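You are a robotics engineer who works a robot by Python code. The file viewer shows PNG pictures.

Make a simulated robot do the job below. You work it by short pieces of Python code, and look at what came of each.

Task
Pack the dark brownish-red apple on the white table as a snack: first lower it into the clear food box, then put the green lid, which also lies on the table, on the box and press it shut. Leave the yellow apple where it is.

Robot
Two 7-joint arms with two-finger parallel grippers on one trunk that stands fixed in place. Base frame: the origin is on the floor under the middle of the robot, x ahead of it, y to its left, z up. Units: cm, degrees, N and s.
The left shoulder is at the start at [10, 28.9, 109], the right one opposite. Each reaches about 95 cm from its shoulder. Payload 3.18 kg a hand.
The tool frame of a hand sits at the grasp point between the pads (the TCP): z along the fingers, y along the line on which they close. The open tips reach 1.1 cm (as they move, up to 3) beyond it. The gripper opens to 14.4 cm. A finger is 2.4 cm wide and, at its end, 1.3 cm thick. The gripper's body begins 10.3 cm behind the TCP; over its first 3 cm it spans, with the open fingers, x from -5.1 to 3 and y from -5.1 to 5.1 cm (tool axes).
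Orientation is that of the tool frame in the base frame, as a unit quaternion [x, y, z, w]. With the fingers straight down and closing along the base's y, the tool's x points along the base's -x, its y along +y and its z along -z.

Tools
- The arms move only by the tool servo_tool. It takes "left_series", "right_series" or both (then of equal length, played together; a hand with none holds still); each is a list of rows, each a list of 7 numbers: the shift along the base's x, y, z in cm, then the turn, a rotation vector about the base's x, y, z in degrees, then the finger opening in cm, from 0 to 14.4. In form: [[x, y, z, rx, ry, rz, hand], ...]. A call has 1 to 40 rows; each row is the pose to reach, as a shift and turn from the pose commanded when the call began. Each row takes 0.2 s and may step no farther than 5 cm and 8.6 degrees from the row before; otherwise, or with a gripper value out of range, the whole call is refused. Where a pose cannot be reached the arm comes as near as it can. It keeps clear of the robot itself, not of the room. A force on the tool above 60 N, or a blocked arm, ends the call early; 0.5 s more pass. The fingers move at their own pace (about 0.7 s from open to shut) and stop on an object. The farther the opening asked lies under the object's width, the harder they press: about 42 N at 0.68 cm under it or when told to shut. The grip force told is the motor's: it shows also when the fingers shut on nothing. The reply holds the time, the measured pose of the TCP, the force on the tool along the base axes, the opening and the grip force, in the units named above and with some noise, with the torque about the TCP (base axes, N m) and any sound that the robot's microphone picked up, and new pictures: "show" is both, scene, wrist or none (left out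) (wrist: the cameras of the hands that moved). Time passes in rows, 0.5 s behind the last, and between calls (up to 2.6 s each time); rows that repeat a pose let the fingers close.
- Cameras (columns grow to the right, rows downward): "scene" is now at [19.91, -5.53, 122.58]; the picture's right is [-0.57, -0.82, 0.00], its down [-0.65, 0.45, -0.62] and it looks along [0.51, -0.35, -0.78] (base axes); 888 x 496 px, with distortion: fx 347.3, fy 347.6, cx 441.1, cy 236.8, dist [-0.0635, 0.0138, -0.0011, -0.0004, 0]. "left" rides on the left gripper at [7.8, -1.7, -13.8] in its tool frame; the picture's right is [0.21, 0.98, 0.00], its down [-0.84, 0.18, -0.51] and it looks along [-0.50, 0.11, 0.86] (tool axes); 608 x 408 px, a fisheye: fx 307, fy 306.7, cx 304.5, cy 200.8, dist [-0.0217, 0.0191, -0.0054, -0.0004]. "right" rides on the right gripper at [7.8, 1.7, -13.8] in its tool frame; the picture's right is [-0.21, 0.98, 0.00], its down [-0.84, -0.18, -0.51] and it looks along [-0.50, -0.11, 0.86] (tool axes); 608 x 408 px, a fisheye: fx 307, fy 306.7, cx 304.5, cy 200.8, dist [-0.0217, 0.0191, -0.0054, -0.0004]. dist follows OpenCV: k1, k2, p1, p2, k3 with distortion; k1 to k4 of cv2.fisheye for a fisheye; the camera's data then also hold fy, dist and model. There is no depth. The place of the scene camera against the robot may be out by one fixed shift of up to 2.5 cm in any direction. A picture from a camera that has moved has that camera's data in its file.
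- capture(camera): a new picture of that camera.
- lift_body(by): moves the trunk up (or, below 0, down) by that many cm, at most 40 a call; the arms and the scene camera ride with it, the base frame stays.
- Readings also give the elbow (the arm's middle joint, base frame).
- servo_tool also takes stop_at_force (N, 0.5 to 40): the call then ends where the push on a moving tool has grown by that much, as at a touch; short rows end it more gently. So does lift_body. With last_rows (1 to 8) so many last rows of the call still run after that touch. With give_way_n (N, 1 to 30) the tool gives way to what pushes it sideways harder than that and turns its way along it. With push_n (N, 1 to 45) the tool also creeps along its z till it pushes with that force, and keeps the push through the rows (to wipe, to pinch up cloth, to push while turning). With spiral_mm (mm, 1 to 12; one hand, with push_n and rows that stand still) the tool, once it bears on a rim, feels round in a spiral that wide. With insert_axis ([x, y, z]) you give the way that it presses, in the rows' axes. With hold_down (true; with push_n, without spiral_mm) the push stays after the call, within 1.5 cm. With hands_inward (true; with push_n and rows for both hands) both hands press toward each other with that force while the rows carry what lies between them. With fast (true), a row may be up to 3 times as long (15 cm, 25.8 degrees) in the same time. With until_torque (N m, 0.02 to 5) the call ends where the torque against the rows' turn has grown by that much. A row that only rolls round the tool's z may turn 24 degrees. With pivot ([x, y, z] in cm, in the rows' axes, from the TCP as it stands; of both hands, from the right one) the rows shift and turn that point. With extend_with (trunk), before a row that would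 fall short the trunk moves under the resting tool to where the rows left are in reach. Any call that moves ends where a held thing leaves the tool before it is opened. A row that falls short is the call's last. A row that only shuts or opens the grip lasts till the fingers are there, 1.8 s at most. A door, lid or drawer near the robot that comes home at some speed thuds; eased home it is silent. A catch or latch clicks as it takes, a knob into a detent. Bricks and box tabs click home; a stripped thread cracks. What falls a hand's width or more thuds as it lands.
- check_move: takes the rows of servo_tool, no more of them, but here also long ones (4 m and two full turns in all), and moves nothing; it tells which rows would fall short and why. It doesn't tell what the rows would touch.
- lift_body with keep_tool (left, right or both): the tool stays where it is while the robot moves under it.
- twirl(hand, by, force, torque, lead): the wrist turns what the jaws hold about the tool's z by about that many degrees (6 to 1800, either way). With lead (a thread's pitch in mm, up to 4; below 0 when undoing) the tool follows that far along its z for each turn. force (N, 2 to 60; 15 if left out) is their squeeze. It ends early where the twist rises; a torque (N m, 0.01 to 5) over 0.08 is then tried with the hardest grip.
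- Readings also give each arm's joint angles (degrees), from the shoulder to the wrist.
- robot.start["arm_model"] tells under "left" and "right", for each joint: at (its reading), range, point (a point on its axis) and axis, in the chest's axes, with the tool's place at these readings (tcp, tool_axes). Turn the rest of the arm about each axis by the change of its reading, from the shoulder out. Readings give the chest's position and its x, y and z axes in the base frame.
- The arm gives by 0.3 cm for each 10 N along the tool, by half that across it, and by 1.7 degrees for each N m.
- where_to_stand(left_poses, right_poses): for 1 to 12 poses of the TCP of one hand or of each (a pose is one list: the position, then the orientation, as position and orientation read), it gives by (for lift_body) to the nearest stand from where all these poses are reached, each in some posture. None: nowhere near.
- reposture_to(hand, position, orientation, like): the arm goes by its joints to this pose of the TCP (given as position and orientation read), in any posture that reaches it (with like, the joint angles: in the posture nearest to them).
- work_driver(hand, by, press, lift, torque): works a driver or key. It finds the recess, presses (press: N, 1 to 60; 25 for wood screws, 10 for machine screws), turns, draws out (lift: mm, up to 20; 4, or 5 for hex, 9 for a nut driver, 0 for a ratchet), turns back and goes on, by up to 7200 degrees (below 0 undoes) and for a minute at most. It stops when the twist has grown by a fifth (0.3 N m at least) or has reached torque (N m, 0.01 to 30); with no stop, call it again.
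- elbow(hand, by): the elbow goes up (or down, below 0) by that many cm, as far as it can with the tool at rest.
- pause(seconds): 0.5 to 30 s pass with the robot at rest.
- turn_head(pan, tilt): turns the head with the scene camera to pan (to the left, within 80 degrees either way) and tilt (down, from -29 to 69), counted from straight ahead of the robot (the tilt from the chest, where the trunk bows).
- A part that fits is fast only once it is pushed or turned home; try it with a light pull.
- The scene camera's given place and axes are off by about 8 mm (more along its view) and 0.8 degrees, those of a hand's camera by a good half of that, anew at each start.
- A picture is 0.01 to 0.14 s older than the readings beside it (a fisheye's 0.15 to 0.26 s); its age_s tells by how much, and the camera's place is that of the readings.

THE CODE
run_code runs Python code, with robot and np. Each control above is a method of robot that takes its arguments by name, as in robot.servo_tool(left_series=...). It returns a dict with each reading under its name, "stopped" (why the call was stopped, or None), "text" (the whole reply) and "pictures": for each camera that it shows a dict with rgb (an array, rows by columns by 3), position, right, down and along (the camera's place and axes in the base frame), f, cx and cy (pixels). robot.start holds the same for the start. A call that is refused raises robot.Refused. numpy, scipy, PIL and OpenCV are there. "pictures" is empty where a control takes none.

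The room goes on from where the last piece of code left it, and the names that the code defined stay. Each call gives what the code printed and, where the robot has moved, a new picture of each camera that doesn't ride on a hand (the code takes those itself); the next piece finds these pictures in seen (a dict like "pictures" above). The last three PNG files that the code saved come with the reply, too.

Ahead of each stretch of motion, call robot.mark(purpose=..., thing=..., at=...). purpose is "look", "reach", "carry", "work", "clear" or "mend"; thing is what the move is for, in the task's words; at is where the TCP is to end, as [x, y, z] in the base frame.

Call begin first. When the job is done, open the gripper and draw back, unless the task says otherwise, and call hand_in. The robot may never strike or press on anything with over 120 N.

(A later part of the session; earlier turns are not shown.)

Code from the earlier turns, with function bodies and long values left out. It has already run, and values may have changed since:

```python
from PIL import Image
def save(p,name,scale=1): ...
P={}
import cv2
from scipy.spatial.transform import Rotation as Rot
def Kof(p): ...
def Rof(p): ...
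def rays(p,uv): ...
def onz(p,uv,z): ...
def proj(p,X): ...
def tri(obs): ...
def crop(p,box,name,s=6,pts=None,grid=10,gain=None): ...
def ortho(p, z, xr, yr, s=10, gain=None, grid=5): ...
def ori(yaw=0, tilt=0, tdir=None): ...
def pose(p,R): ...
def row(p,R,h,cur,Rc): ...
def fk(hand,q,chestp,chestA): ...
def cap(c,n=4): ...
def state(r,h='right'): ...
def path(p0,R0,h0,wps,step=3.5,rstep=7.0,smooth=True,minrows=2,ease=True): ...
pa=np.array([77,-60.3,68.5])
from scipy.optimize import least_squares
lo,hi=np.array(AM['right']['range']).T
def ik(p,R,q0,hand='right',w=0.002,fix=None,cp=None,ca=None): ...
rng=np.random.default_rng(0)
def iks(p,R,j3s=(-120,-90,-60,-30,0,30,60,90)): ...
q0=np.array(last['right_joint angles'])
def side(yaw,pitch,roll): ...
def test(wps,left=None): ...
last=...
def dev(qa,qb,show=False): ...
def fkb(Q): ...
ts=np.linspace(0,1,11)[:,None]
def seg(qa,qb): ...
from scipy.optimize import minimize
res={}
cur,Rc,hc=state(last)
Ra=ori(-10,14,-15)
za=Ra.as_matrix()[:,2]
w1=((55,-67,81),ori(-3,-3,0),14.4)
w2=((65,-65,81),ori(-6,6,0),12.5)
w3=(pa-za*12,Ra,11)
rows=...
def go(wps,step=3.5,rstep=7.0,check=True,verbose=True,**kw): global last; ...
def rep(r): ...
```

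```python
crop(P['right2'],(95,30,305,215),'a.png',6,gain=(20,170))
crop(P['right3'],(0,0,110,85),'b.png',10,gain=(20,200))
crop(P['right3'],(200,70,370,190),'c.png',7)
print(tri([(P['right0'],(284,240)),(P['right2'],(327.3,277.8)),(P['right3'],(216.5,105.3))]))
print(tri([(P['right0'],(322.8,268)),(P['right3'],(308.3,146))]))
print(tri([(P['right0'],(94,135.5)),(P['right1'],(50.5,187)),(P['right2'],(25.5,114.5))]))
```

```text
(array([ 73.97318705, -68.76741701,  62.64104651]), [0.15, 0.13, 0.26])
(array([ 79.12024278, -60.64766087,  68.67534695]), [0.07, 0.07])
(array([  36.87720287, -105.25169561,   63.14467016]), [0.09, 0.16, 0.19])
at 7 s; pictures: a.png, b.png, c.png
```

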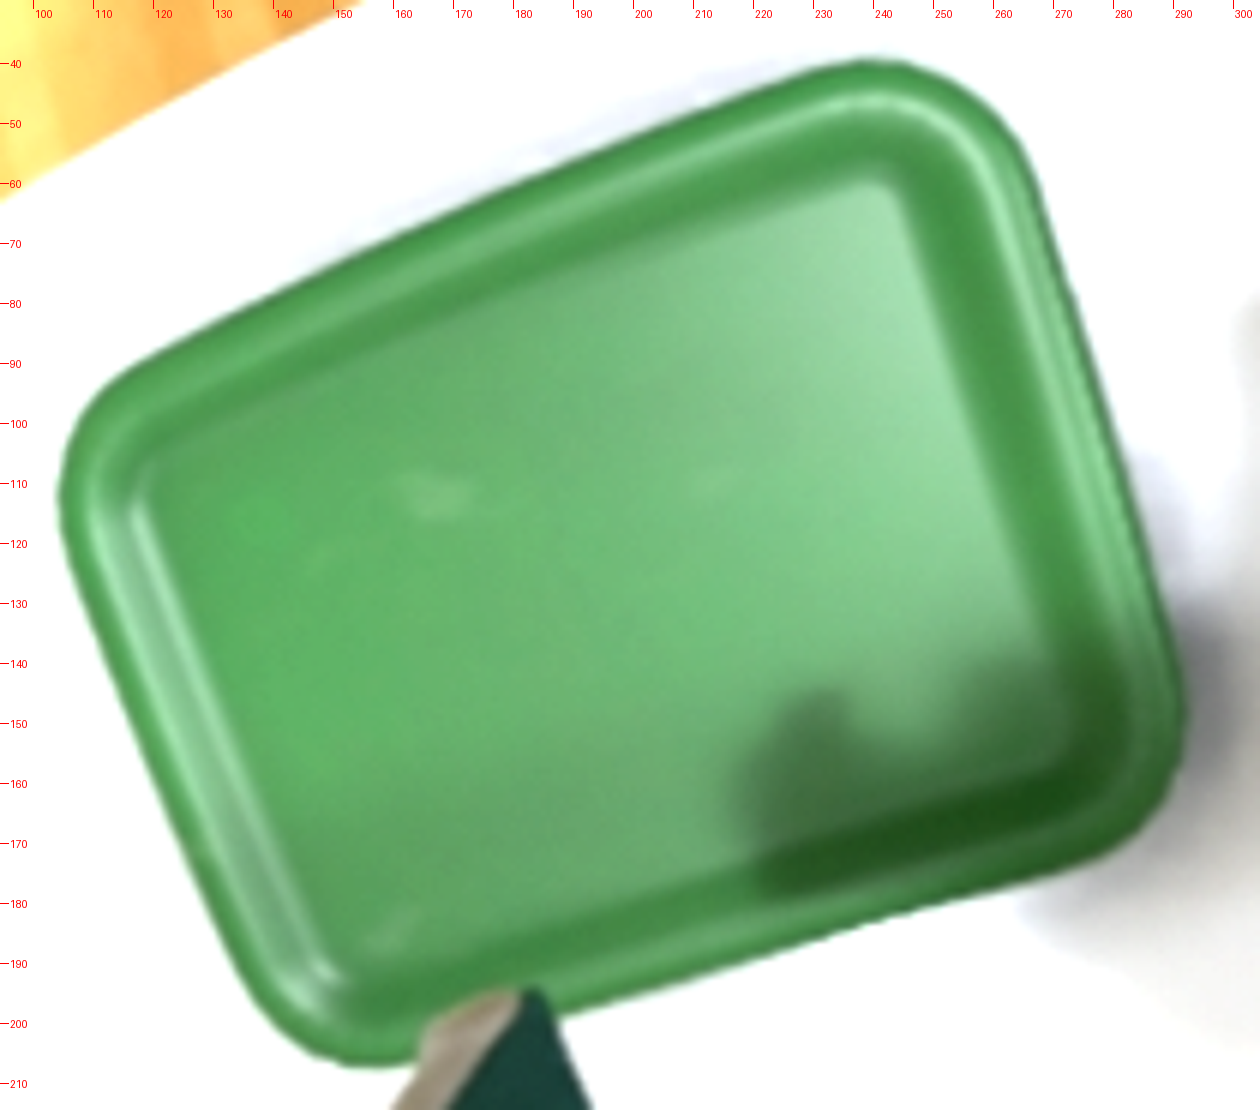

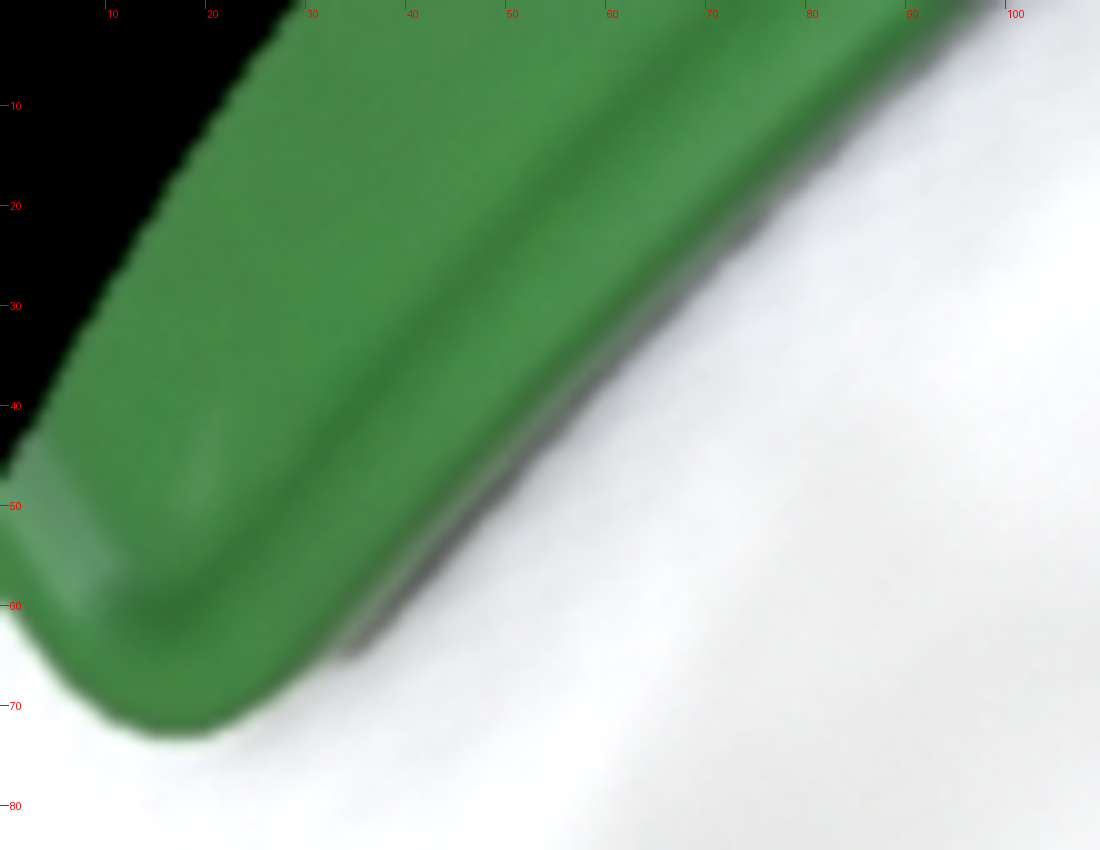

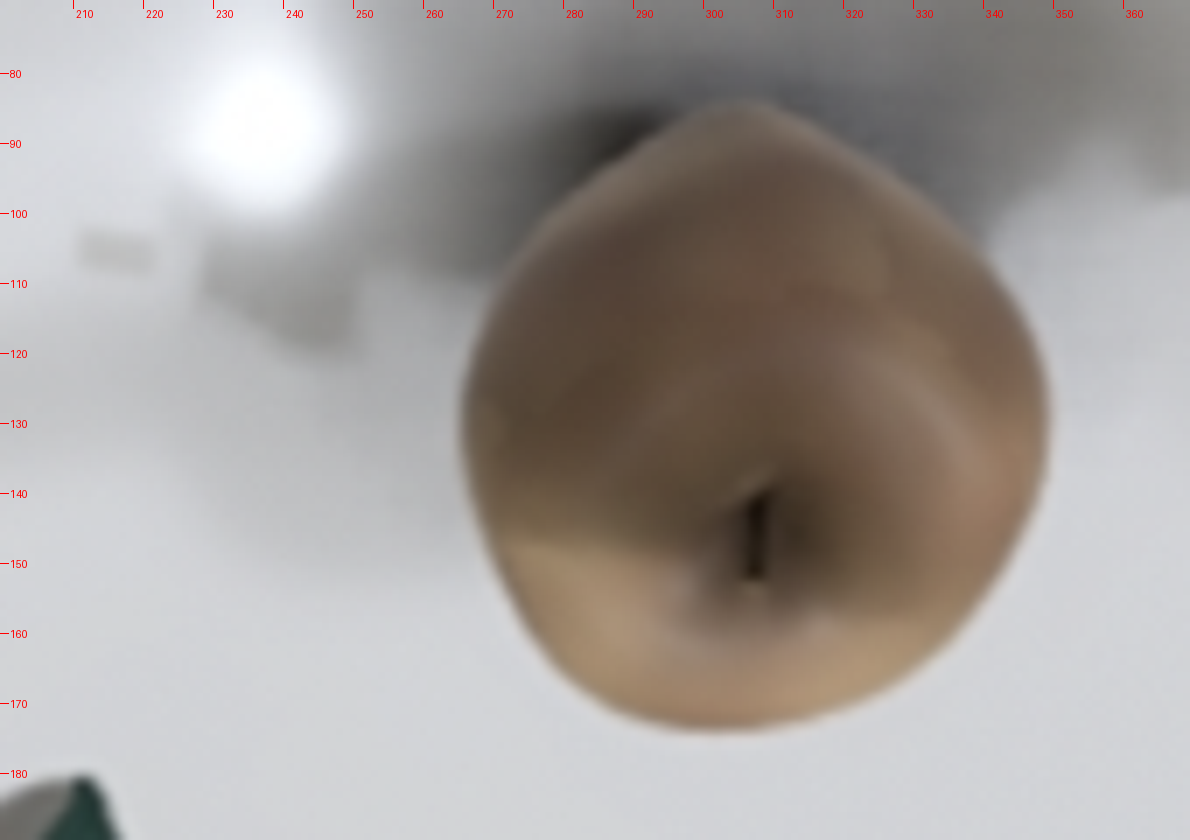

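```python
from scipy import ndimage as ndi
FX=(-80,300);FY=(-280,160);FS=2.0
gx=np.arange(FX[0],FX[1],1/FS);gy=np.arange(FY[0],FY[1],1/FS);GX,GY=np.meshgrid(gx,gy,indexing='ij')
G=np.c_[GX.ravel(),GY.ravel(),np.zeros(GX.size)]
FO={}
def floor_ortho(k):
    p=P[k]; c=(G-p['position'])@Rof(p); ang=np.degrees(np.arctan2(np.hypot(c[:,0],c[:,1]),c[:,2])).reshape(GX.shape)
    uv=proj(p,G).astype(np.float32).reshape(GX.shape+(2,)); uv[ang>62]=-100
    hsv=cv2.cvtColor(p['rgb'],cv2.COLOR_RGB2HSV)
    mk=((hsv[...,0]>=13)&(hsv[...,0]<=23)&(hsv[...,1]>95)&(hsv[...,2]>110)).astype(np.uint8)
    if not k.startswith('scene'): mk[305:]=0
    mk=cv2.erode(cv2.morphologyEx(mk,cv2.MORPH_CLOSE,np.ones((3,3))),np.ones((7,7)))
    g=np.log(p['rgb'].astype(np.float32)[...,1:].mean(2)+1)
    a=cv2.remap(g,uv[...,0],uv[...,1],cv2.INTER_CUBIC); M=cv2.remap(mk,uv[...,0],uv[...,1],cv2.INTER_NEAREST).astype(np.float32)
    dist=np.linalg.norm(G-p['position'],axis=1).reshape(GX.shape); M*=dist<1.9*p['position'][2]
    bl=lambda s: cv2.GaussianBlur(a*M,(0,0),s)/(cv2.GaussianBlur(M,(0,0),s)+1e-6)
    FO[k]=((bl(1.2)-bl(6))*M,M)
def fmatch(k1,k2,h=20,sr=12):
    a,Ma=FO[k1];b,Mb=FO[k2]
    M=cv2.erode((Ma*Mb).astype(np.uint8),np.ones((2*h+1,2*h+1)),borderValue=0)
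    M[:h+sr]=0;M[-h-sr-1:]=0;M[:,:h+sr]=0;M[:,-h-sr-1:]=0
    if M.sum()==0: return []
    pts=cv2.goodFeaturesToTrack(a,40,0.03,18,mask=M,blockSize=21); out=[]
    if pts is None: return []
    for u,v in pts.reshape(-1,2).astype(int):
        r=cv2.matchTemplate(b[v-h-sr:v+h+sr+1,u-h-sr:u+h+sr+1],a[v-h:v+h+1,u-h:u+h+1],cv2.TM_CCOEFF_NORMED)
        i,j=np.unravel_index(r.argmax(),r.shape)
        if r[i,j]<0.8 or not(0<i<2*sr and 0<j<2*sr): continue
        di=.5*(r[i-1,j]-r[i+1,j])/(r[i-1,j]-2*r[i,j]+r[i+1,j]);dj=.5*(r[i,j-1]-r[i,j+1])/(r[i,j-1]-2*r[i,j]+r[i,j+1])
        X1=np.array([gx[v],gy[u],0]);X2=X1+np.array([i-sr+di,j-sr+dj,0])/FS
        out.append((proj(P[k1],X1)[0],proj(P[k2],X2)[0]))
    return out
FM={}
def addviews(keys):
    for k in keys:
        old=[o for o in FO if o!=k]; floor_ortho(k)
        for o in old:
            mm=fmatch(o,k)
            if len(mm)>2: FM[(o,k)]=(np.array([x[0] for x in mm]),np.array([x[1] for x in mm]))
addviews(['right0','right1','right2','right3','left0','left1','scene0','scene1'])
print({k:len(v[0]) for k,v in FM.items()})
def camname(k): return k.rstrip('0123456789')
def adj(p,d):
    q=dict(p); R=Rof(p); q['position']=np.array(p['position'])+R@d[3:6]; R2=R@Rot.from_rotvec(np.radians(d[:3])).as_matrix()
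    q['right'],q['down'],q['along']=R2.T; return q
TP=[{'right0':(284,240),'right2':(327.3,277.8),'right3':(216,105.5),'left0':(24.5,169)},
    {'right0':(94,135.5),'right1':(50.5,187),'right2':(25.5,114.5)},
    {'right0':(454,50),'right1':(512,85),'scene0':(481,333),'scene1':(549,362)}]
ims=[]
for t in TP:
    for k,(u,v) in t.items():
        x0,y0=int(u)-14,int(v)-14
        crop(P[k],(x0,y0,x0+29,y0+29),'t.png',8,pts=[('red',[(u,v)])],grid=5); ims.append(Image.open('t.png').copy())
W=Image.new('RGB',(232*4,232*3))
for i,im in enumerate(ims): W.paste(im,(i%4*232,i//4*232))
W.save('t.png')
```

```text
{('right0', 'right1'): 28, ('right0', 'right2'): 4, ('right1', 'right2'): 7, ('right0', 'left0'): 6, ('right1', 'left0'): 4, ('right0', 'left1'): 9, ('right1', 'left1'): 3, ('left0', 'left1'): 37, ('right0', 'scene0'): 13, ('right1', 'scene0'): 12, ('left0', 'scene0'): 39, ('left1', 'scene0'): 28, ('right0', 'scene1'): 8, ('right1', 'scene1'): 10, ('left0', 'scene1'): 19, ('left1', 'scene1'): 17, ('scene0', 'scene1'): 38}
at 7 s; pictures: t.png
```

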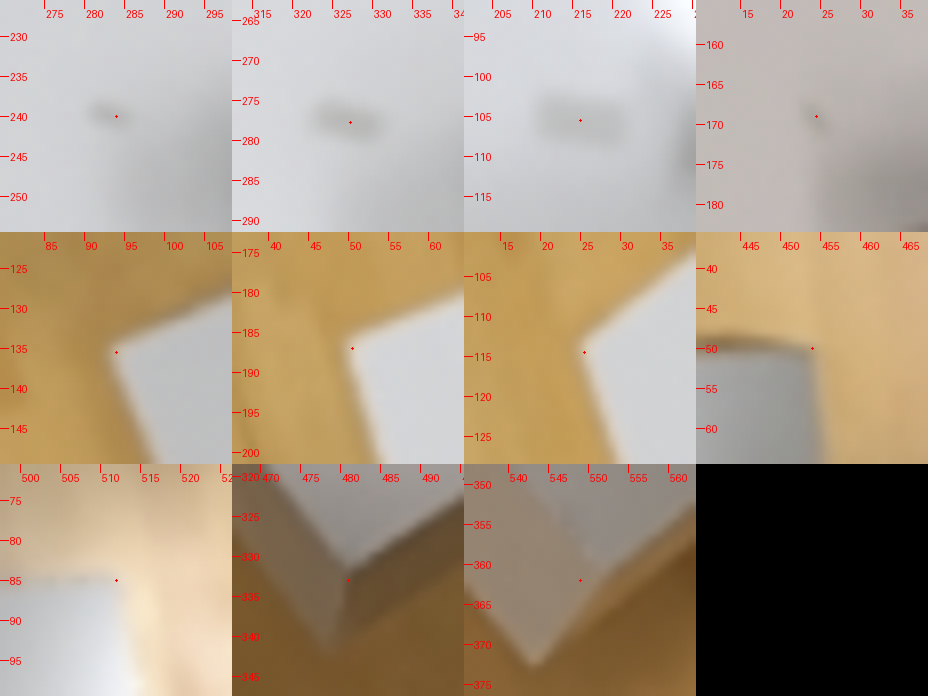

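```python
TP=[{'right0':(283.3,239.5),'right2':(327.1,277.8),'right3':(215.9,105.5),'left0':(24.3,169.2)},
    {'scene0':(481,331.7),'scene1':(552.3,361.3),'right0':(454.2,50.6)}]
def sample(img,uv): return ndi.map_coordinates(img,[uv[...,1],uv[...,0]],order=1,mode='nearest')
tab=np.array([36.8,116,-105,-26.6,0,63.0])  # x0,x1,y0,y1,yaw,z
print(onz(P['right3'],[(542.5,221)],63))
tab[1]=onz(P['right3'],[(542.5,221)],63)[0,0]
TE={}
def table_edges(k,p=None):
    p=p or P[k]; o=p['position']; out=[]
    rgb=p['rgb'].astype(float); hsv=cv2.cvtColor(p['rgb'],cv2.COLOR_RGB2HSV).astype(float)
    for e in range(4):
        ax=e//2; sg=(-1,1)[e%2]
        if (o[ax]-tab[e])*sg>0: continue
        t=np.arange(tab[2-2*ax]+2,tab[3-2*ax]-2,2.0); X=np.zeros((len(t),3));X[:,ax]=tab[e];X[:,1-ax]=t;X[:,2]=tab[5]
        uv=proj(p,X); d=np.zeros(3);d[1-ax]=.1; tg=proj(p,X+d)-uv; n=np.c_[-tg[:,1],tg[:,0]];n/=np.linalg.norm(n,axis=1,keepdims=True)
        d=np.zeros(3);d[ax]=.1*sg; n*=np.sign(((proj(p,X+d)-uv)*n).sum(1))[:,None]
        s=np.arange(-9,9.01,.25)
        for a,nn in zip(uv,n):
            if not(10<a[0]<rgb.shape[1]-10 and 10<a[1]<rgb.shape[0]-10): continue
            q=a+s[:,None]*nn; S_=sample(hsv[...,1],q);V=sample(hsv[...,2],q);H=sample(hsv[...,0],q)
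            if S_[:10].max()>35 or V.min()<130 or S_[-10:].min()<90 or not(13<H[-5]<24): continue
            B=sample(rgb[...,2],q); g=-np.gradient(B); i=g.argmax()
            if not 10<=i<len(s)-10: continue
            w=np.maximum(g[i-10:i+11],0); out.append((e,*(a+nn*(s[i-10:i+11]@w/w.sum()))))
    if out: TE[k]=np.array(out)
for k in FO: table_edges(k)
print({k:len(v) for k,v in TE.items()})
CAL={}
def BA():
    global tab
    keys=list(FO); cams=['right','left','scene']
    def unpack(x):
        C={c:x[6*i:6*i+6] for i,c in enumerate(cams)}; t=x[18:24]; V={k:x[24+6*i:30+6*i] for i,k in enumerate(keys)}
        return C,t,V
    def f(x,parts=False):
        C,t,V=unpack(x); Q={k:adj(adj(P[k],C[camname(k)]),V[k]) for k in keys}; r1=[];r2=[];r3=[]
        for (a,b),(ua,ub) in FM.items(): r1.append((proj(Q[b],onz(Q[a],ua,0))-ub).ravel()/0.6)
        for k,E in TE.items():
            X=onz(Q[k],E[:,1:],t[5]); dist=np.linalg.norm(X-Q[k]['position'],axis=1); c,s=np.cos(np.radians(t[4])),np.sin(np.radians(t[4]))
            Y=(X[:,:2]-[76,-66])@np.array([[c,-s],[s,c]])+[76,-66]; e=E[:,0].astype(int)
            r2.append((Y[np.arange(len(e)),e//2]-t[e])/dist*307*np.sqrt((Q[k]['position'][2]-t[5])/dist)/0.5)
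        for tp in TP:
            X=np.mean([onz(Q[k],u,t[5])[0] for k,u in tp.items() if k.startswith('right')],0)
            for k,u in tp.items(): r3.append((proj(Q[k],X)[0]-u)/0.3)
        pr=[C['right']/np.r_[[.35]*3,[.3]*3],C['left']/np.r_[[.35]*3,[.3]*3],C['scene']/np.r_[[.6]*3,[1.3]*3]]+[V[k]/np.r_[[.08]*3,[.05]*3]/(2 if k.startswith('scene') else 1) for k in keys]
        R_=[np.concatenate(z) for z in (r1,r2,r3,pr)]
        return R_ if parts else np.concatenate(R_)
    x0=np.zeros(24+6*len(keys));x0[18:24]=tab
    s=least_squares(f,x0,loss='soft_l1',f_scale=1.5,max_nfev=25)
    C,tab,V=unpack(s.x); CAL.update(C);CAL.update(V)
    sd=np.sqrt(np.diag(np.linalg.inv(s.jac.T@s.jac)))
    for i,c in enumerate(cams): print(c,C[c].round(2),sd[6*i:6*i+6].round(2))
    print('table',tab.round(2),sd[18:24].round(2),[round(float(np.sqrt(np.mean(z**2))),2) for z in f(s.x,True)])
    print({k:V[k].round(2).tolist() for k in keys})
def Q(k):
    q=adj(P[k],CAL[camname(k)]); return adj(q,CAL[k]) if k in CAL else q
BA()
```

```text
[[113.84854518 -25.74432172  63.        ]]
{'right0': 41, 'right1': 51, 'right2': 57, 'right3': 66, 'left0': 24, 'left1': 15, 'scene0': 23, 'scene1': 1}
right [ 0.04  0.12  0.09 -0.3   0.18 -0.67] [0.08 0.08 0.11 0.24 0.14 0.18]
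left [-0.58  0.2   0.05  0.05  0.01 -0.69] [0.1  0.1  0.13 0.24 0.19 0.24]
scene [ 0.15  0.19 -0.51 -0.07 -1.11 -1.12] [0.13 0.14 0.15 0.26 0.21 0.27]
table [  36.71  112.27 -105.45  -26.55   -0.12   63.94] [0.17 0.2  0.25 0.26 0.12 0.17] [1.33, 0.65, 0.74, 1.09]
{'right0': [-0.07, -0.04, -0.07, 0.07, 0.03, 0.01], 'right1': [-0.3, 0.03, -0.06, -0.02, -0.02, -0.05], 'right2': [0.08, 0.03, 0.11, 0.01, 0.06, 0.04], 'right3': [0.31, -0.01, 0.04, -0.05, -0.06, -0.01], 'left0': [0.05, 0.04, 0.09, 0.0, -0.0, 0.09], 'left1': [-0.08, -0.03, -0.09, 0.0, 0.0, -0.16], 'scene0': [-0.0, 0.03, -0.02, -0.02, -0.03, 0.01], 'scene1': [0.01, -0.02, -0.01, 0.02, 0.02, -0.01]}
at 7 s; pictures: none, as the robot has not moved
```

```python
def adj(p,d):
    q=dict(p); R=Rof(p); q['position']=np.array(p['position'])+R@d[3:6]; R2=R@Rot.from_rotvec(np.radians(d[:3])).as_matrix()
    q['right'],q['down'],q['along']=R2.T
    if len(d)>6:
        q['f']=p['f']*(1+d[6]/100+d[10]/100);q['fy']=p['fy']*(1+d[6]/100-d[10]/100);q['cx']=p['cx']+d[7];q['cy']=p['cy']+d[8]
        q['dist']=np.array(p['dist'],float).copy();q['dist'][0]+=d[9]/100
    return q
def BA(vr=.08,vt=.05):
    global tab
    keys=list(FO); cams=['right','left','scene']; N=11
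    def unpack(x):
        C={c:x[N*i:N*i+N] for i,c in enumerate(cams)}; t=x[3*N:3*N+6]; V={k:x[3*N+6+6*i:3*N+12+6*i] for i,k in enumerate(keys)}
        return C,t,V
    def f(x,parts=False):
        C,t,V=unpack(x); Q={k:adj(adj(P[k],C[camname(k)]),V[k]) for k in keys}; r1=[];r2=[];r3=[]
        for (a,b),(ua,ub) in FM.items(): r1.append((proj(Q[b],onz(Q[a],ua,0))-ub).ravel()/0.6)
        for k,E in TE.items():
            X=onz(Q[k],E[:,1:],t[5]); dist=np.linalg.norm(X-Q[k]['position'],axis=1); c,s=np.cos(np.radians(t[4])),np.sin(np.radians(t[4]))
            Y=(X[:,:2]-[76,-66])@np.array([[c,-s],[s,c]])+[76,-66]; e=E[:,0].astype(int)
            r2.append((Y[np.arange(len(e)),e//2]-t[e])/dist*307*np.sqrt((Q[k]['position'][2]-t[5])/dist)/0.5)
        for tp in TP:
            X=np.mean([onz(Q[k],u,t[5])[0] for k,u in tp.items() if k.startswith('right')],0)
            for k,u in tp.items(): r3.append((proj(Q[k],X)[0]-u)/0.3)
        ins=[.7,1.5,1.5,.7,.15]
        pr=[C['right']/np.r_[[.35]*3,[.3]*3,ins],C['left']/np.r_[[.35]*3,[.3]*3,ins],C['scene']/np.r_[[.6]*3,[1.3]*3,ins]]+[V[k]/np.r_[[vr]*3,[vt]*3]/(2 if k.startswith('scene') else 1) for k in keys]
        R_=[np.concatenate(z) for z in (r1,r2,r3,pr)]
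        return R_ if parts else np.concatenate(R_)
    x0=np.zeros(3*N+6+6*len(keys));x0[3*N:3*N+6]=tab
    s=least_squares(f,x0,loss='soft_l1',f_scale=1.0,max_nfev=25)
    C,tab,V=unpack(s.x); CAL.update(C);CAL.update(V)
    sd=np.sqrt(np.diag(np.linalg.inv(s.jac.T@s.jac)))
    for i,c in enumerate(cams): print(c,C[c].round(2),sd[N*i:N*i+N].round(2))
    print('table',tab.round(2),sd[3*N:3*N+6].round(2),[round(float(np.sqrt(np.mean(z**2))),2) for z in f(s.x,True)],s.cost)
    print({k:V[k].round(2).tolist() for k in keys})
np.set_printoptions(linewidth=200,suppress=True)
BA(.25,.15);BA()
```

```text
right [ 0.07  0.11  0.05 -0.12  0.13 -0.33 -0.03 -0.08  0.06  0.01  0.03] [0.19 0.22 0.2  0.26 0.23 0.28 0.27 1.02 0.81 0.17 0.07]
left [-0.4   0.03  0.05  0.01  0.01 -0.06 -0.51 -0.56 -0.15  0.39  0.  ] [0.25 0.25 0.22 0.26 0.24 0.28 0.39 1.24 0.99 0.28 0.08]
scene [ 0.19  0.08 -0.36 -0.4  -0.82 -0.34 -0.37 -1.87 -0.26 -0.11  0.11] [0.34 0.34 0.36 0.38 0.36 0.49 0.35 1.36 0.96 0.18 0.08]
table [  36.81  112.31 -105.26  -26.41   -0.09   63.64] [0.28 0.33 0.39 0.31 0.21 0.23] [1.31, 0.62, 0.35, 0.52] 120.103080823228
{'right0': [-0.07, -0.04, -0.06, 0.1, 0.09, 0.06], 'right1': [-0.35, 0.02, -0.06, -0.02, -0.01, -0.06], 'right2': [0.11, 0.05, 0.11, -0.01, 0.09, 0.02], 'right3': [0.34, 0.03, 0.05, -0.1, -0.19, -0.1], 'left0': [0.0, 0.05, 0.1, -0.01, 0.05, 0.17], 'left1': [-0.17, -0.03, -0.07, 0.01, -0.05, -0.25], 'scene0': [0.05, 0.04, -0.11, -0.09, -0.04, 0.08], 'scene1': [0.08, 0.01, -0.11, 0.07, 0.0, -0.1]}
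right [ 0.07  0.17  0.06 -0.3   0.1  -0.61 -0.   -0.1   0.01 -0.03  0.04] [0.15 0.19 0.12 0.29 0.16 0.25 0.26 1.03 0.77 0.16 0.07]
left [-0.47  0.07  0.08  0.03  0.03 -0.23 -0.61 -0.8  -0.12  0.31  0.01] [0.19 0.23 0.15 0.26 0.21 0.34 0.37 1.25 0.97 0.26 0.08]
scene [ 0.25  0.09 -0.44 -0.19 -0.87 -0.85 -0.23 -1.38 -0.4  -0.2   0.1 ] [0.18 0.19 0.16 0.32 0.28 0.4  0.33 1.25 0.96 0.17 0.08]
table [  36.63  112.3  -105.39  -26.42   -0.09   63.79] [0.2  0.22 0.34 0.31 0.13 0.23] [1.32, 0.63, 0.67, 1.01] 138.8791010933285
{'right0': [-0.07, -0.03, -0.05, 0.05, 0.04, -0.0], 'right1': [-0.29, 0.02, -0.06, -0.02, -0.02, -0.04], 'right2': [0.08, 0.02, 0.13, 0.01, 0.05, 0.06], 'right3': [0.34, -0.0, 0.03, -0.04, -0.07, -0.01], 'left0': [0.05, 0.03, 0.1, 0.0, -0.0, 0.09], 'left1': [-0.07, -0.03, -0.08, -0.0, 0.0, -0.21], 'scene0': [-0.0, 0.02, -0.02, -0.04, -0.02, 0.04], 'scene1': [0.02, -0.01, -0.01, 0.04, 0.01, -0.04]}
at 7 s; pictures: none, as the robot has not moved
```

```python
BA(.25,.15)
def poly(pts,x0,y0,s): return np.array(pts,float)/s+[x0-.5,y0-.5]
sil={'right0':poly([(195,330),(230,345),(275,390),(297,455),(285,500),(245,540),(190,557),(140,545),(112,510),(104,455),(112,400),(135,360)],290,185,6),
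     'left0':poly([(133,225),(150,180),(200,152),(275,133),(310,150),(335,200),(330,240),(300,290),(265,335),(225,351),(180,335),(145,290)],0,160,6),
     'right3':poly([(740,100),(785,113),(900,180),(985,255),(1035,330),(1050,420),(1035,520),(990,595),(920,670),(820,720),(720,735),(630,717),(550,660),(500,570),(465,470),(463,390),(485,305),(550,220),(690,117)],200,70,7)}
from matplotlib.path import Path as MP
g=np.stack(np.meshgrid(np.arange(70,86,.15),np.arange(-68,-54,.15),np.arange(63.7,76,.15),indexing='ij'),-1).reshape(-1,3)
ok=np.ones(len(g),bool)
for k,pl in sil.items(): ok&=MP(pl).contains_points(proj(Q(k),g))
A=g[ok]; print(A.mean(0),A.min(0),A.max(0))
for z in np.arange(64,73,1):
    a=A[np.abs(A[:,2]-z)<.1]
    if len(a): print(z,a.mean(0).round(1),a.min(0).round(1),a.max(0).round(1))
print(tri([(Q('right0'),(322.8,268)),(Q('right3'),(307.6,146.5)),(Q('left0'),(30.3,207))]))
```

```text
right [ 0.07  0.11  0.05 -0.12  0.13 -0.33 -0.03 -0.08  0.06  0.01  0.03] [0.19 0.22 0.2  0.26 0.23 0.28 0.27 1.02 0.81 0.17 0.07]
left [-0.4   0.03  0.05  0.01  0.01 -0.06 -0.51 -0.56 -0.15  0.39  0.  ] [0.25 0.25 0.22 0.26 0.24 0.28 0.39 1.24 0.99 0.28 0.08]
scene [ 0.19  0.08 -0.36 -0.4  -0.82 -0.34 -0.37 -1.87 -0.26 -0.11  0.11] [0.34 0.34 0.36 0.38 0.36 0.49 0.35 1.36 0.96 0.18 0.08]
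table [  36.81  112.31 -105.26  -26.41   -0.09   63.64] [0.28 0.33 0.39 0.31 0.21 0.23] [1.31, 0.62, 0.35, 0.52] 120.10308082424851
{'right0': [-0.07, -0.04, -0.06, 0.1, 0.09, 0.06], 'right1': [-0.35, 0.02, -0.06, -0.02, -0.01, -0.06], 'right2': [0.11, 0.05, 0.11, -0.01, 0.09, 0.02], 'right3': [0.34, 0.03, 0.05, -0.1, -0.19, -0.1], 'left0': [0.0, 0.05, 0.1, -0.01, 0.05, 0.17], 'left1': [-0.17, -0.03, -0.07, 0.01, -0.05, -0.25], 'scene0': [0.05, 0.04, -0.11, -0.09, -0.04, 0.08], 'scene1': [0.08, 0.01, -0.11, 0.07, 0.0, -0.1]}
Traceback (most recent call last):
  File "code22", line 6, in <module>
    from matplotlib.path import Path as MP
ModuleNotFoundError: No module named 'matplotlib'
at 7 s; pictures: none, as the robot has not moved
```

```python
def inpoly(pl,uv):
    M=np.zeros((500*4,900*4),np.uint8); cv2.fillPoly(M,[np.round(pl*4).astype(np.int32)],1)
    u=np.clip(np.round(uv*4).astype(int),0,[3599,1999]); return M[u[:,1],u[:,0]]>0
g=np.stack(np.meshgrid(np.arange(70,86,.15),np.arange(-68,-54,.15),np.arange(63.7,76,.15),indexing='ij'),-1).reshape(-1,3)
ok=np.ones(len(g),bool)
for k,pl in sil.items(): ok&=inpoly(pl,proj(Q(k),g))
A=g[ok]; print(A.mean(0),A.min(0),A.max(0))
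for z in np.arange(64,73,1):
    a=A[np.abs(A[:,2]-z)<.1]
    if len(a): print(z,a.mean(0).round(1),a.min(0).round(1),a.max(0).round(1))
print(tri([(Q('right0'),(322.8,268)),(Q('right3'),(307.6,146.5)),(Q('left0'),(30.3,207))]))
def hcat(ims,name,cols=None):
    cols=cols or len(ims); w=max(i.width for i in ims);h=max(i.height for i in ims)
    W=Image.new('RGB',(w*cols,h*((len(ims)+cols-1)//cols)))
    for k,i in enumerate(ims): W.paste(i,(k%cols*w,k//cols*h))
    W.save(name)
hcat([ortho(Q(k),72.5,(64,94),(-53,-23),15) for k in ('right0','right2','right3','left0','left1','scene0')],'a.png',3)
```

```text
[ 77.38882055 -60.40564563  68.23296399] [ 71.35 -64.7   63.7 ] [ 84.7  -56.45  75.4 ]
64 [ 79.3 -61.7  64. ] [ 75.3 -64.7  64. ] [ 84.7 -58.2  64. ]
65 [ 78.8 -61.3  65.1] [ 74.4 -64.5  65. ] [ 84.3 -57.3  65. ]
66 [ 78.4 -61.   66. ] [ 73.9 -64.4  65.9] [ 83.7 -56.9  66.1]
67 [ 78.  -60.8  67. ] [ 73.6 -64.1  67. ] [ 82.9 -56.7  67. ]
68 [ 77.6 -60.5  68.1] [ 73.2 -63.9  68. ] [ 82.3 -56.7  68. ]
69 [ 77.2 -60.3  69. ] [ 72.7 -63.8  68.9] [ 81.7 -56.6  69.1]
70 [ 76.8 -60.1  70. ] [ 72.4 -63.5  70. ] [ 80.8 -56.6  70. ]
71 [ 76.2 -59.7  71.1] [ 72. -63.  71.] [ 79.8 -56.6  71. ]
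72 [ 75.4 -59.1  72. ] [ 71.7 -61.7  71.9] [ 78.9 -56.4  72.1]
(array([ 77.23977424, -60.27133799,  71.07089456]), [0.02, 0.04, 0.04])
at 7 s; pictures: a.png
```

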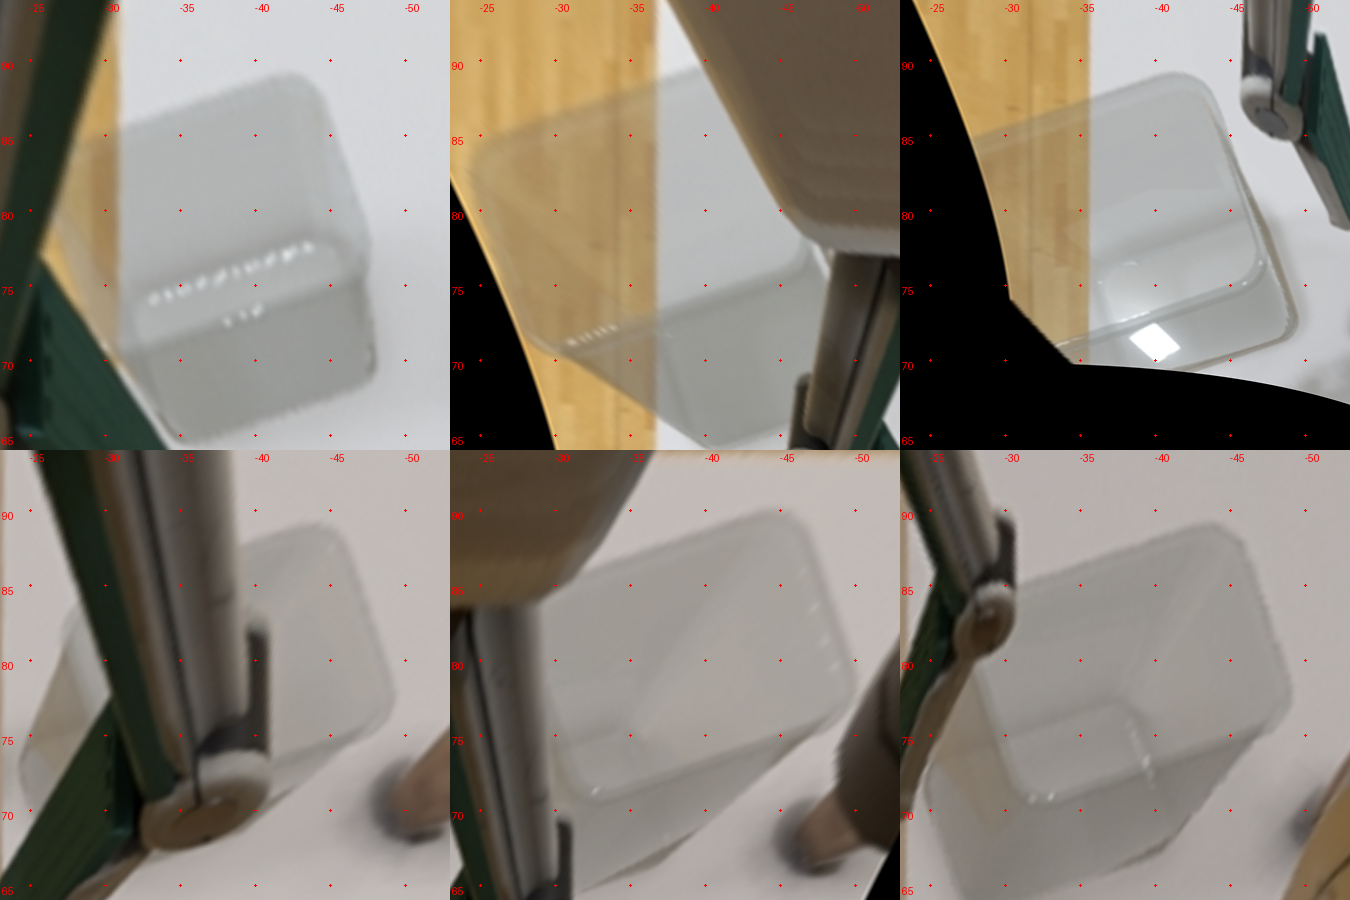

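```python
pa=np.array([77.15,-60.25,68.3])
robot.mark(purpose='reach',thing='dark brownish-red apple',at=pa.tolist())
cur,Rc,hc=state(last)
rows=path(cur,Rc,11,[(pa,Ra,9.6)],step=3.0)
rows+=[rows[-1][:6]+[h] for h in (8.5,6.4,6.4)]
last=robot.servo_tool(right_series=rows); rep(last)
P['right4']=cap('right',2); save(P['right4'],'a.png',2)
```

```text
{'stopped': None, 'clock': 9.8, 'position': [77.19, -60.25, 68.29], 'orientation': [0.087, 0.989, -0.02, 0.12], 'wrist_force': [-0.4, 0.2, -0.2], 'mean force': [0.19, -0.01, 0.24], 'ft_torque': [0.03, 0.0, -0.03], 'opening': 6.89, 'finger_force': 23.1, 'joint angles': [105.1, 2.9, 55.2, 68.7, 94.2, 124.4, 92.4], 'elbow': [51.86, -33.43, 82.67], "right joints allow a turn about the tool's z of": [80.0, -300.0], 'chest position': [16.29, -0.08, 97.27]}
["right joints allow a turn about the tool's z of: [80.0, -300.0]"]
at 10 s; pictures: scene, a.png
```

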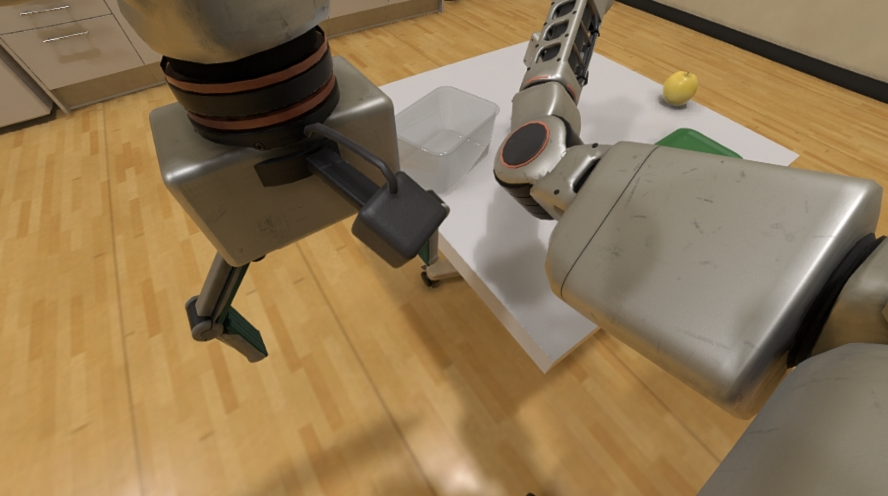

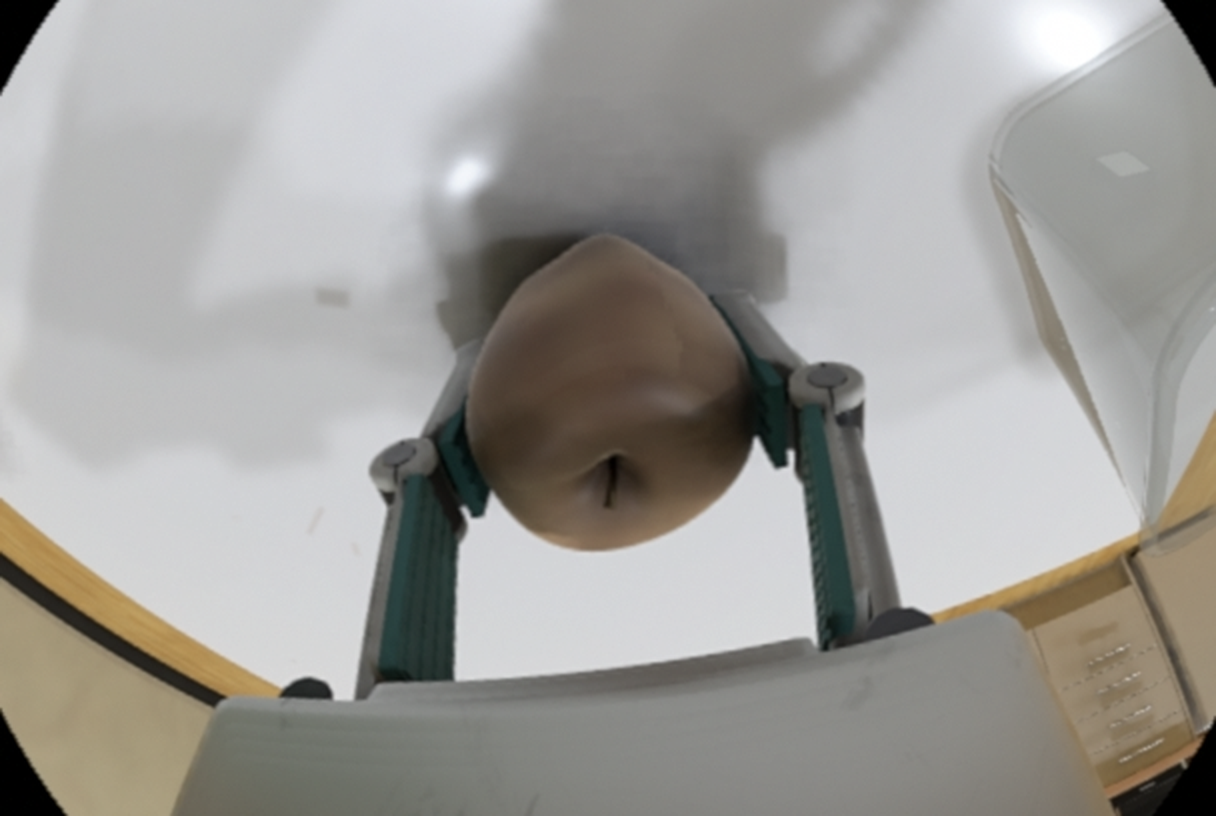

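```python
P['right4']=cap('right');P['scene4']=cap('scene');P['left4']=cap('left')
hcat([ortho(Q(k),73.6,(64,94),(-53,-23),15) for k in ('right0','right2','right3','left0','left4','scene0')],'a.png',3)
cur,Rc,hc=state(last)
for yaw,t,td in ((18,14,13),(18,10,18),(18,5,18),(18,0,0),(18,14,60),(18,14,90)):
    Rb=ori(yaw,t,td)
    print(yaw,t,td,test([(pa+[0,0,12.5],Ra),((79,-38.5,81),Rb),((79,-38.5,68.7),Rb)]))
CP0,CA0=robot.start['chest position'],robot.start['chest axes']
for p,R in ((pa+[0,0,12],Ra),((79,-38.5,81),ori(18,6)),((79,-38.5,68.7),ori(18,8))):
    q,e,el=ik(np.array(p),R,[85,5,55,40,90,120,90],cp=CP0,ca=CA0);print(q.round(0),e.round(2),el.round(0))
```

```text
18 14 13 every row is in reach
18 10 18 every row is in reach
18 5 18 every row is in reach
18 0 0 right hand would fall short: row 2 (row 2: joint 5, 6 at its end (1 is at the shoulder); short by 3.1 cm and 4.0 degrees; another posture of the arm reaches the last pose
18 14 60 every row is in reach
18 14 90 right hand would fall short: row 2 (row 2: joint 5, 6 at its end (1 is at the shoulder); short by 5.1 cm and 8.0 degrees; another posture of the arm reaches the last pose
[ 89.  11.  59.  38. 100. 103. 116.] 0.0 [ 45. -38. 102.]
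[ 88.  -7.  52.  43.  91. 120.  95.] 0.0 [ 46. -27. 101.]
[ 81.  -6.  58.  37. 102.  99. 106.] 0.0 [ 44. -28.  97.]
at 10 s; pictures: scene, a.png
```

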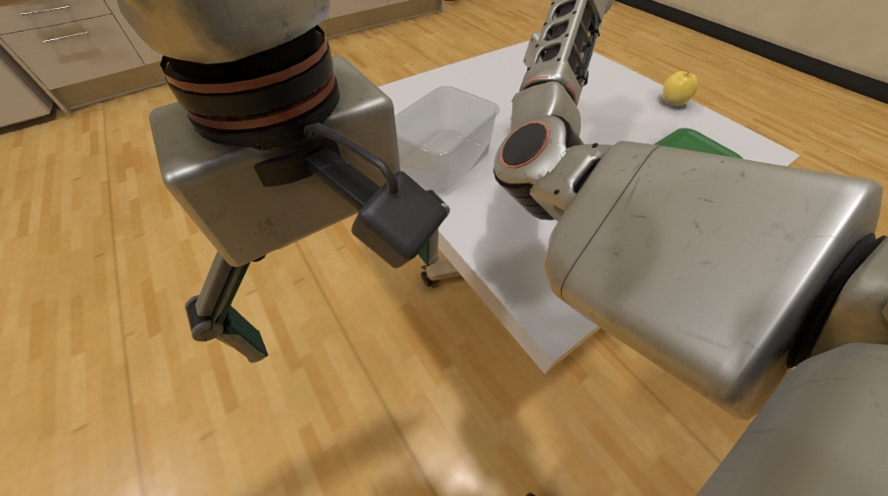

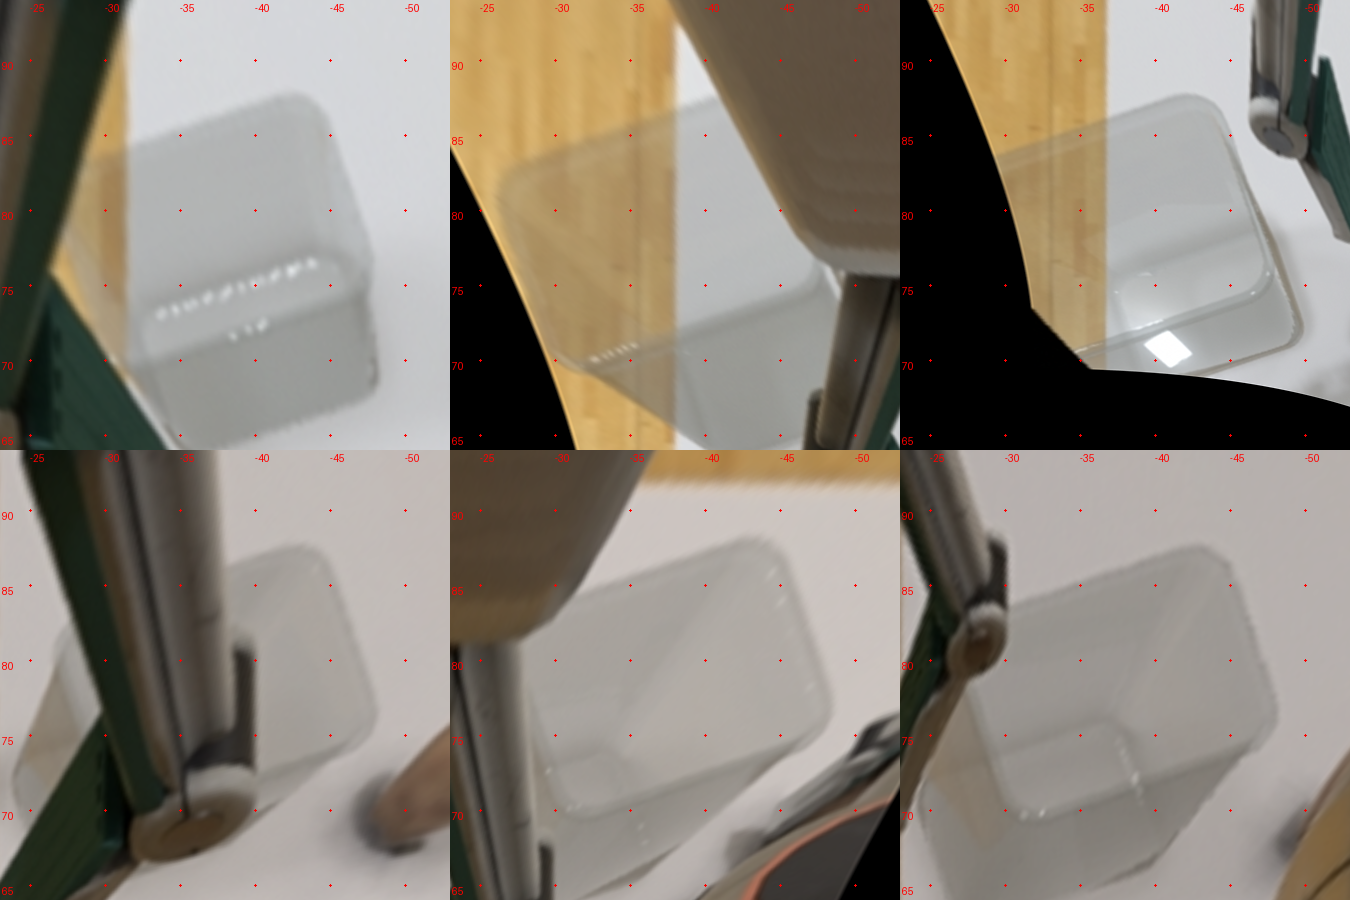

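```python
CP1,CA1=last['chest position'],last['chest axes']
for nm,(CP,CA),qb in (('raised',(CP0,CA0),[88,-7,52,43,91,120,95]),('low',(CP1,CA1),[104,20,0,75,130,160,100])):
    print(nm)
    for j3 in (-60,-30,0,20):
        qd,e,el=ik(np.array([35.,-78,64.5]),side(0,0,1),[0,70,j3,60,47,110,60],fix=(2,j3))
        qc,e2,el2=ik(np.array([38.,-78,76]),side(-10,10,1),qd,fix=(2,j3))
        print(' D',qd.round(0),e.round(2),el.round(0),' C',qc.round(0),e2.round(2),el2.round(0),dev(qb,qc))
        if j3==-30: dev(qb,qc,True)
CP,CA=CP1,CA1
```

```text
raised
 D [ -3.  69. -60.  49.  45. 101.  82.] 0.0 [  7. -62.  94.]  C [-18. 103. -60.  91.  76.  96.  71.] 0.0 [ 14. -65. 113.] (np.float64(25.3), np.float64(75.9))
 D [-17.  64. -30.  49.  32.  91.  89.] 0.0 [  3. -61.  93.]  C [-66. 118. -38.  91.  82. 126.  65.] 0.07 [ 26. -62. 109.] (np.float64(25.6), np.float64(67.6))
   [ 79. -39.  80.] [ 0.09  0.04 -1.  ] elb [ 46. -27. 101.] wr [ 76. -40. 105.]
   [ 69. -55.  72.] [-0.1  -0.17 -0.98] elb [ 43. -33.  94.] wr [ 72. -50.  96.]
   [ 57. -69.  68.] [-0.32 -0.38 -0.87] elb [ 38. -39.  88.] wr [ 65. -59.  89.]
   [ 45. -80.  69.] [-0.51 -0.56 -0.65] elb [ 31. -45.  84.] wr [ 58. -66.  85.]
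   [ 36. -88.  75.] [-0.62 -0.7  -0.35] elb [ 24. -51.  83.] wr [ 51. -70.  83.]
   [ 31. -93.  82.] [-0.61 -0.79 -0.01] elb [ 17. -55.  85.] wr [ 46. -73.  82.]
   [ 30. -95.  89.] [-0.47 -0.82  0.32] elb [ 12. -59.  89.] wr [ 41. -74.  81.]
   [ 32. -95.  94.] [-0.21 -0.8   0.57] elb [  9. -62.  94.] wr [ 37. -75.  80.]
   [ 36. -93.  96.] [ 0.13 -0.72  0.68] elb [  8. -64. 100.] wr [ 33. -74.  79.]
   [ 40. -89.  94.] [ 0.47 -0.6   0.64] elb [ 10. -65. 105.] wr [ 28. -74.  78.]
   [ 42. -85.  89.] [ 0.76 -0.46  0.46] elb [ 15. -65. 109.] wr [ 23. -74.  77.]
   [ 41. -82.  82.] [ 0.93 -0.31  0.17] elb [ 20. -64. 110.] wr [ 18. -74.  78.]
   [ 38. -78.  76.] [ 0.97 -0.17 -0.17] elb [ 26. -62. 109.] wr [ 14. -74.  80.]
 D [-22.  54.  -0.  49.   8.  80. 102.] 0.0 [ -0. -58.  90.]  C [-66.  59.  37.  91.  46.  43.  97.] 0.32 [ -7. -61. 104.] (np.float64(26.7), np.float64(59.9))
 D [-20.  45.  20.  49. -16.  77. 114.] 0.0 [ -2. -55.  87.]  C [-66.  58.  37.  91.  45.  42.  97.] 0.15 [ -7. -61. 104.] (np.float64(26.6), np.float64(59.9))
low
 D [ -7.  94. -60.  77.  47. 134.  58.] 0.0 [ 19. -65.  95.]  C [-25. 125. -70. 105.  49. 164.  44.] 0.07 [ 35. -61. 103.] (np.float64(16.7), np.float64(64.6))
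 D [-44.  97. -30.  77.  46. 144.  51.] 0.0 [ 21. -65.  94.]  C [-25. 125. -70. 105.  50. 164.  44.] 0.26 [ 35. -61. 103.] (np.float64(16.6), np.float64(64.5))
   [ 84. -44.  85.] [ 0.4   0.06 -0.91] elb [ 50. -41.  84.] wr [ 74. -45. 108.]
   [ 78. -54.  75.] [ 0.2  -0.22 -0.95] elb [ 46. -46.  80.] wr [ 73. -48.  99.]
   [ 70. -63.  68.] [-0.02 -0.48 -0.88] elb [ 40. -51.  77.] wr [ 71. -51.  90.]
   [ 62. -71.  65.] [-0.22 -0.7  -0.68] elb [ 34. -55.  76.] wr [ 67. -53.  82.]
   [ 54. -77.  64.] [-0.34 -0.85 -0.4 ] elb [ 29. -58.  77.] wr [ 62. -55.  75.]
   [ 47. -81.  66.] [-0.34 -0.94 -0.09] elb [ 24. -61.  79.] wr [ 56. -58.  68.]
   [ 42. -84.  69.] [-0.23 -0.95  0.21] elb [ 20. -63.  83.] wr [ 48. -60.  64.]
   [ 39. -86.  72.] [-0.01 -0.9   0.43] elb [ 19. -65.  88.] wr [ 40. -63.  62.]
   [ 38. -86.  75.] [ 0.27 -0.8   0.54] elb [ 19. -65.  93.] wr [ 32. -65.  62.]
   [ 38. -85.  77.] [ 0.55 -0.66  0.51] elb [ 21. -65.  98.] wr [ 24. -68.  64.]
   [ 38. -83.  77.] [ 0.79 -0.5   0.36] elb [ 25. -64. 101.] wr [ 19. -70.  68.]
   [ 38. -81.  77.] [ 0.94 -0.33  0.12] elb [ 30. -63. 103.] wr [ 15. -72.  74.]
   [ 38. -78.  76.] [ 0.97 -0.17 -0.17] elb [ 35. -61. 103.] wr [ 14. -74.  80.]
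 D [-65.  77.  19.  75.  42. 109.  73.] 0.44 [ 10. -65.  95.]  C [-66.  44.  63. 105.  37.  43. 112.] 0.35 [ -6. -56. 101.] (np.float64(22.5), np.float64(57.6))
 D [-64.  74.  22.  76.  40. 104.  76.] 0.04 [  8. -64.  95.]  C [-66.  44.  63. 105.  37.  43. 112.] 0.24 [ -6. -56. 101.] (np.float64(22.5), np.float64(57.6))
at 10 s; pictures: none, as the robot has not moved
```

```python
robot.mark(purpose='carry',thing='dark brownish-red apple',at=[78.6,-37.4,68.6])
last=robot.lift_body(by=12); rep(last)
CP,CA=last['chest position'],last['chest axes']
cur,Rc,hc=state(last)
for yaw,t,td in ((18,14,13),(18,11,15),(18,8,18),(18,5,18)):
    Rb=ori(yaw,t,td)
    print(yaw,t,td,test([((78.4,-37.5,81),Rb),((78.6,-37.4,68.5),Rb)]))
P['right5']=cap('right'); save(P['right5'],'a.png',2)
```

```text
{'stopped': None, 'clock': 12.0, 'position': [77.14, -60.26, 80.18], 'orientation': [0.086, 0.989, -0.02, 0.12], 'wrist_force': [-0.4, 0.0, -0.8], 'ft_torque': [0.01, -0.01, 0.0], 'opening': 6.89, 'finger_force': 22.9, 'joint angles': [91.2, 9.7, 65.0, 37.5, 94.8, 100.3, 116.1], 'elbow': [44.94, -37.73, 102.73], 'chest position': [7.91, 0.05, 109.62]}
18 14 13 every row is in reach
18 11 15 every row is in reach
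18 8 18 every row is in reach
18 5 18 every row is in reach
at 12 s; pictures: scene, a.png
```

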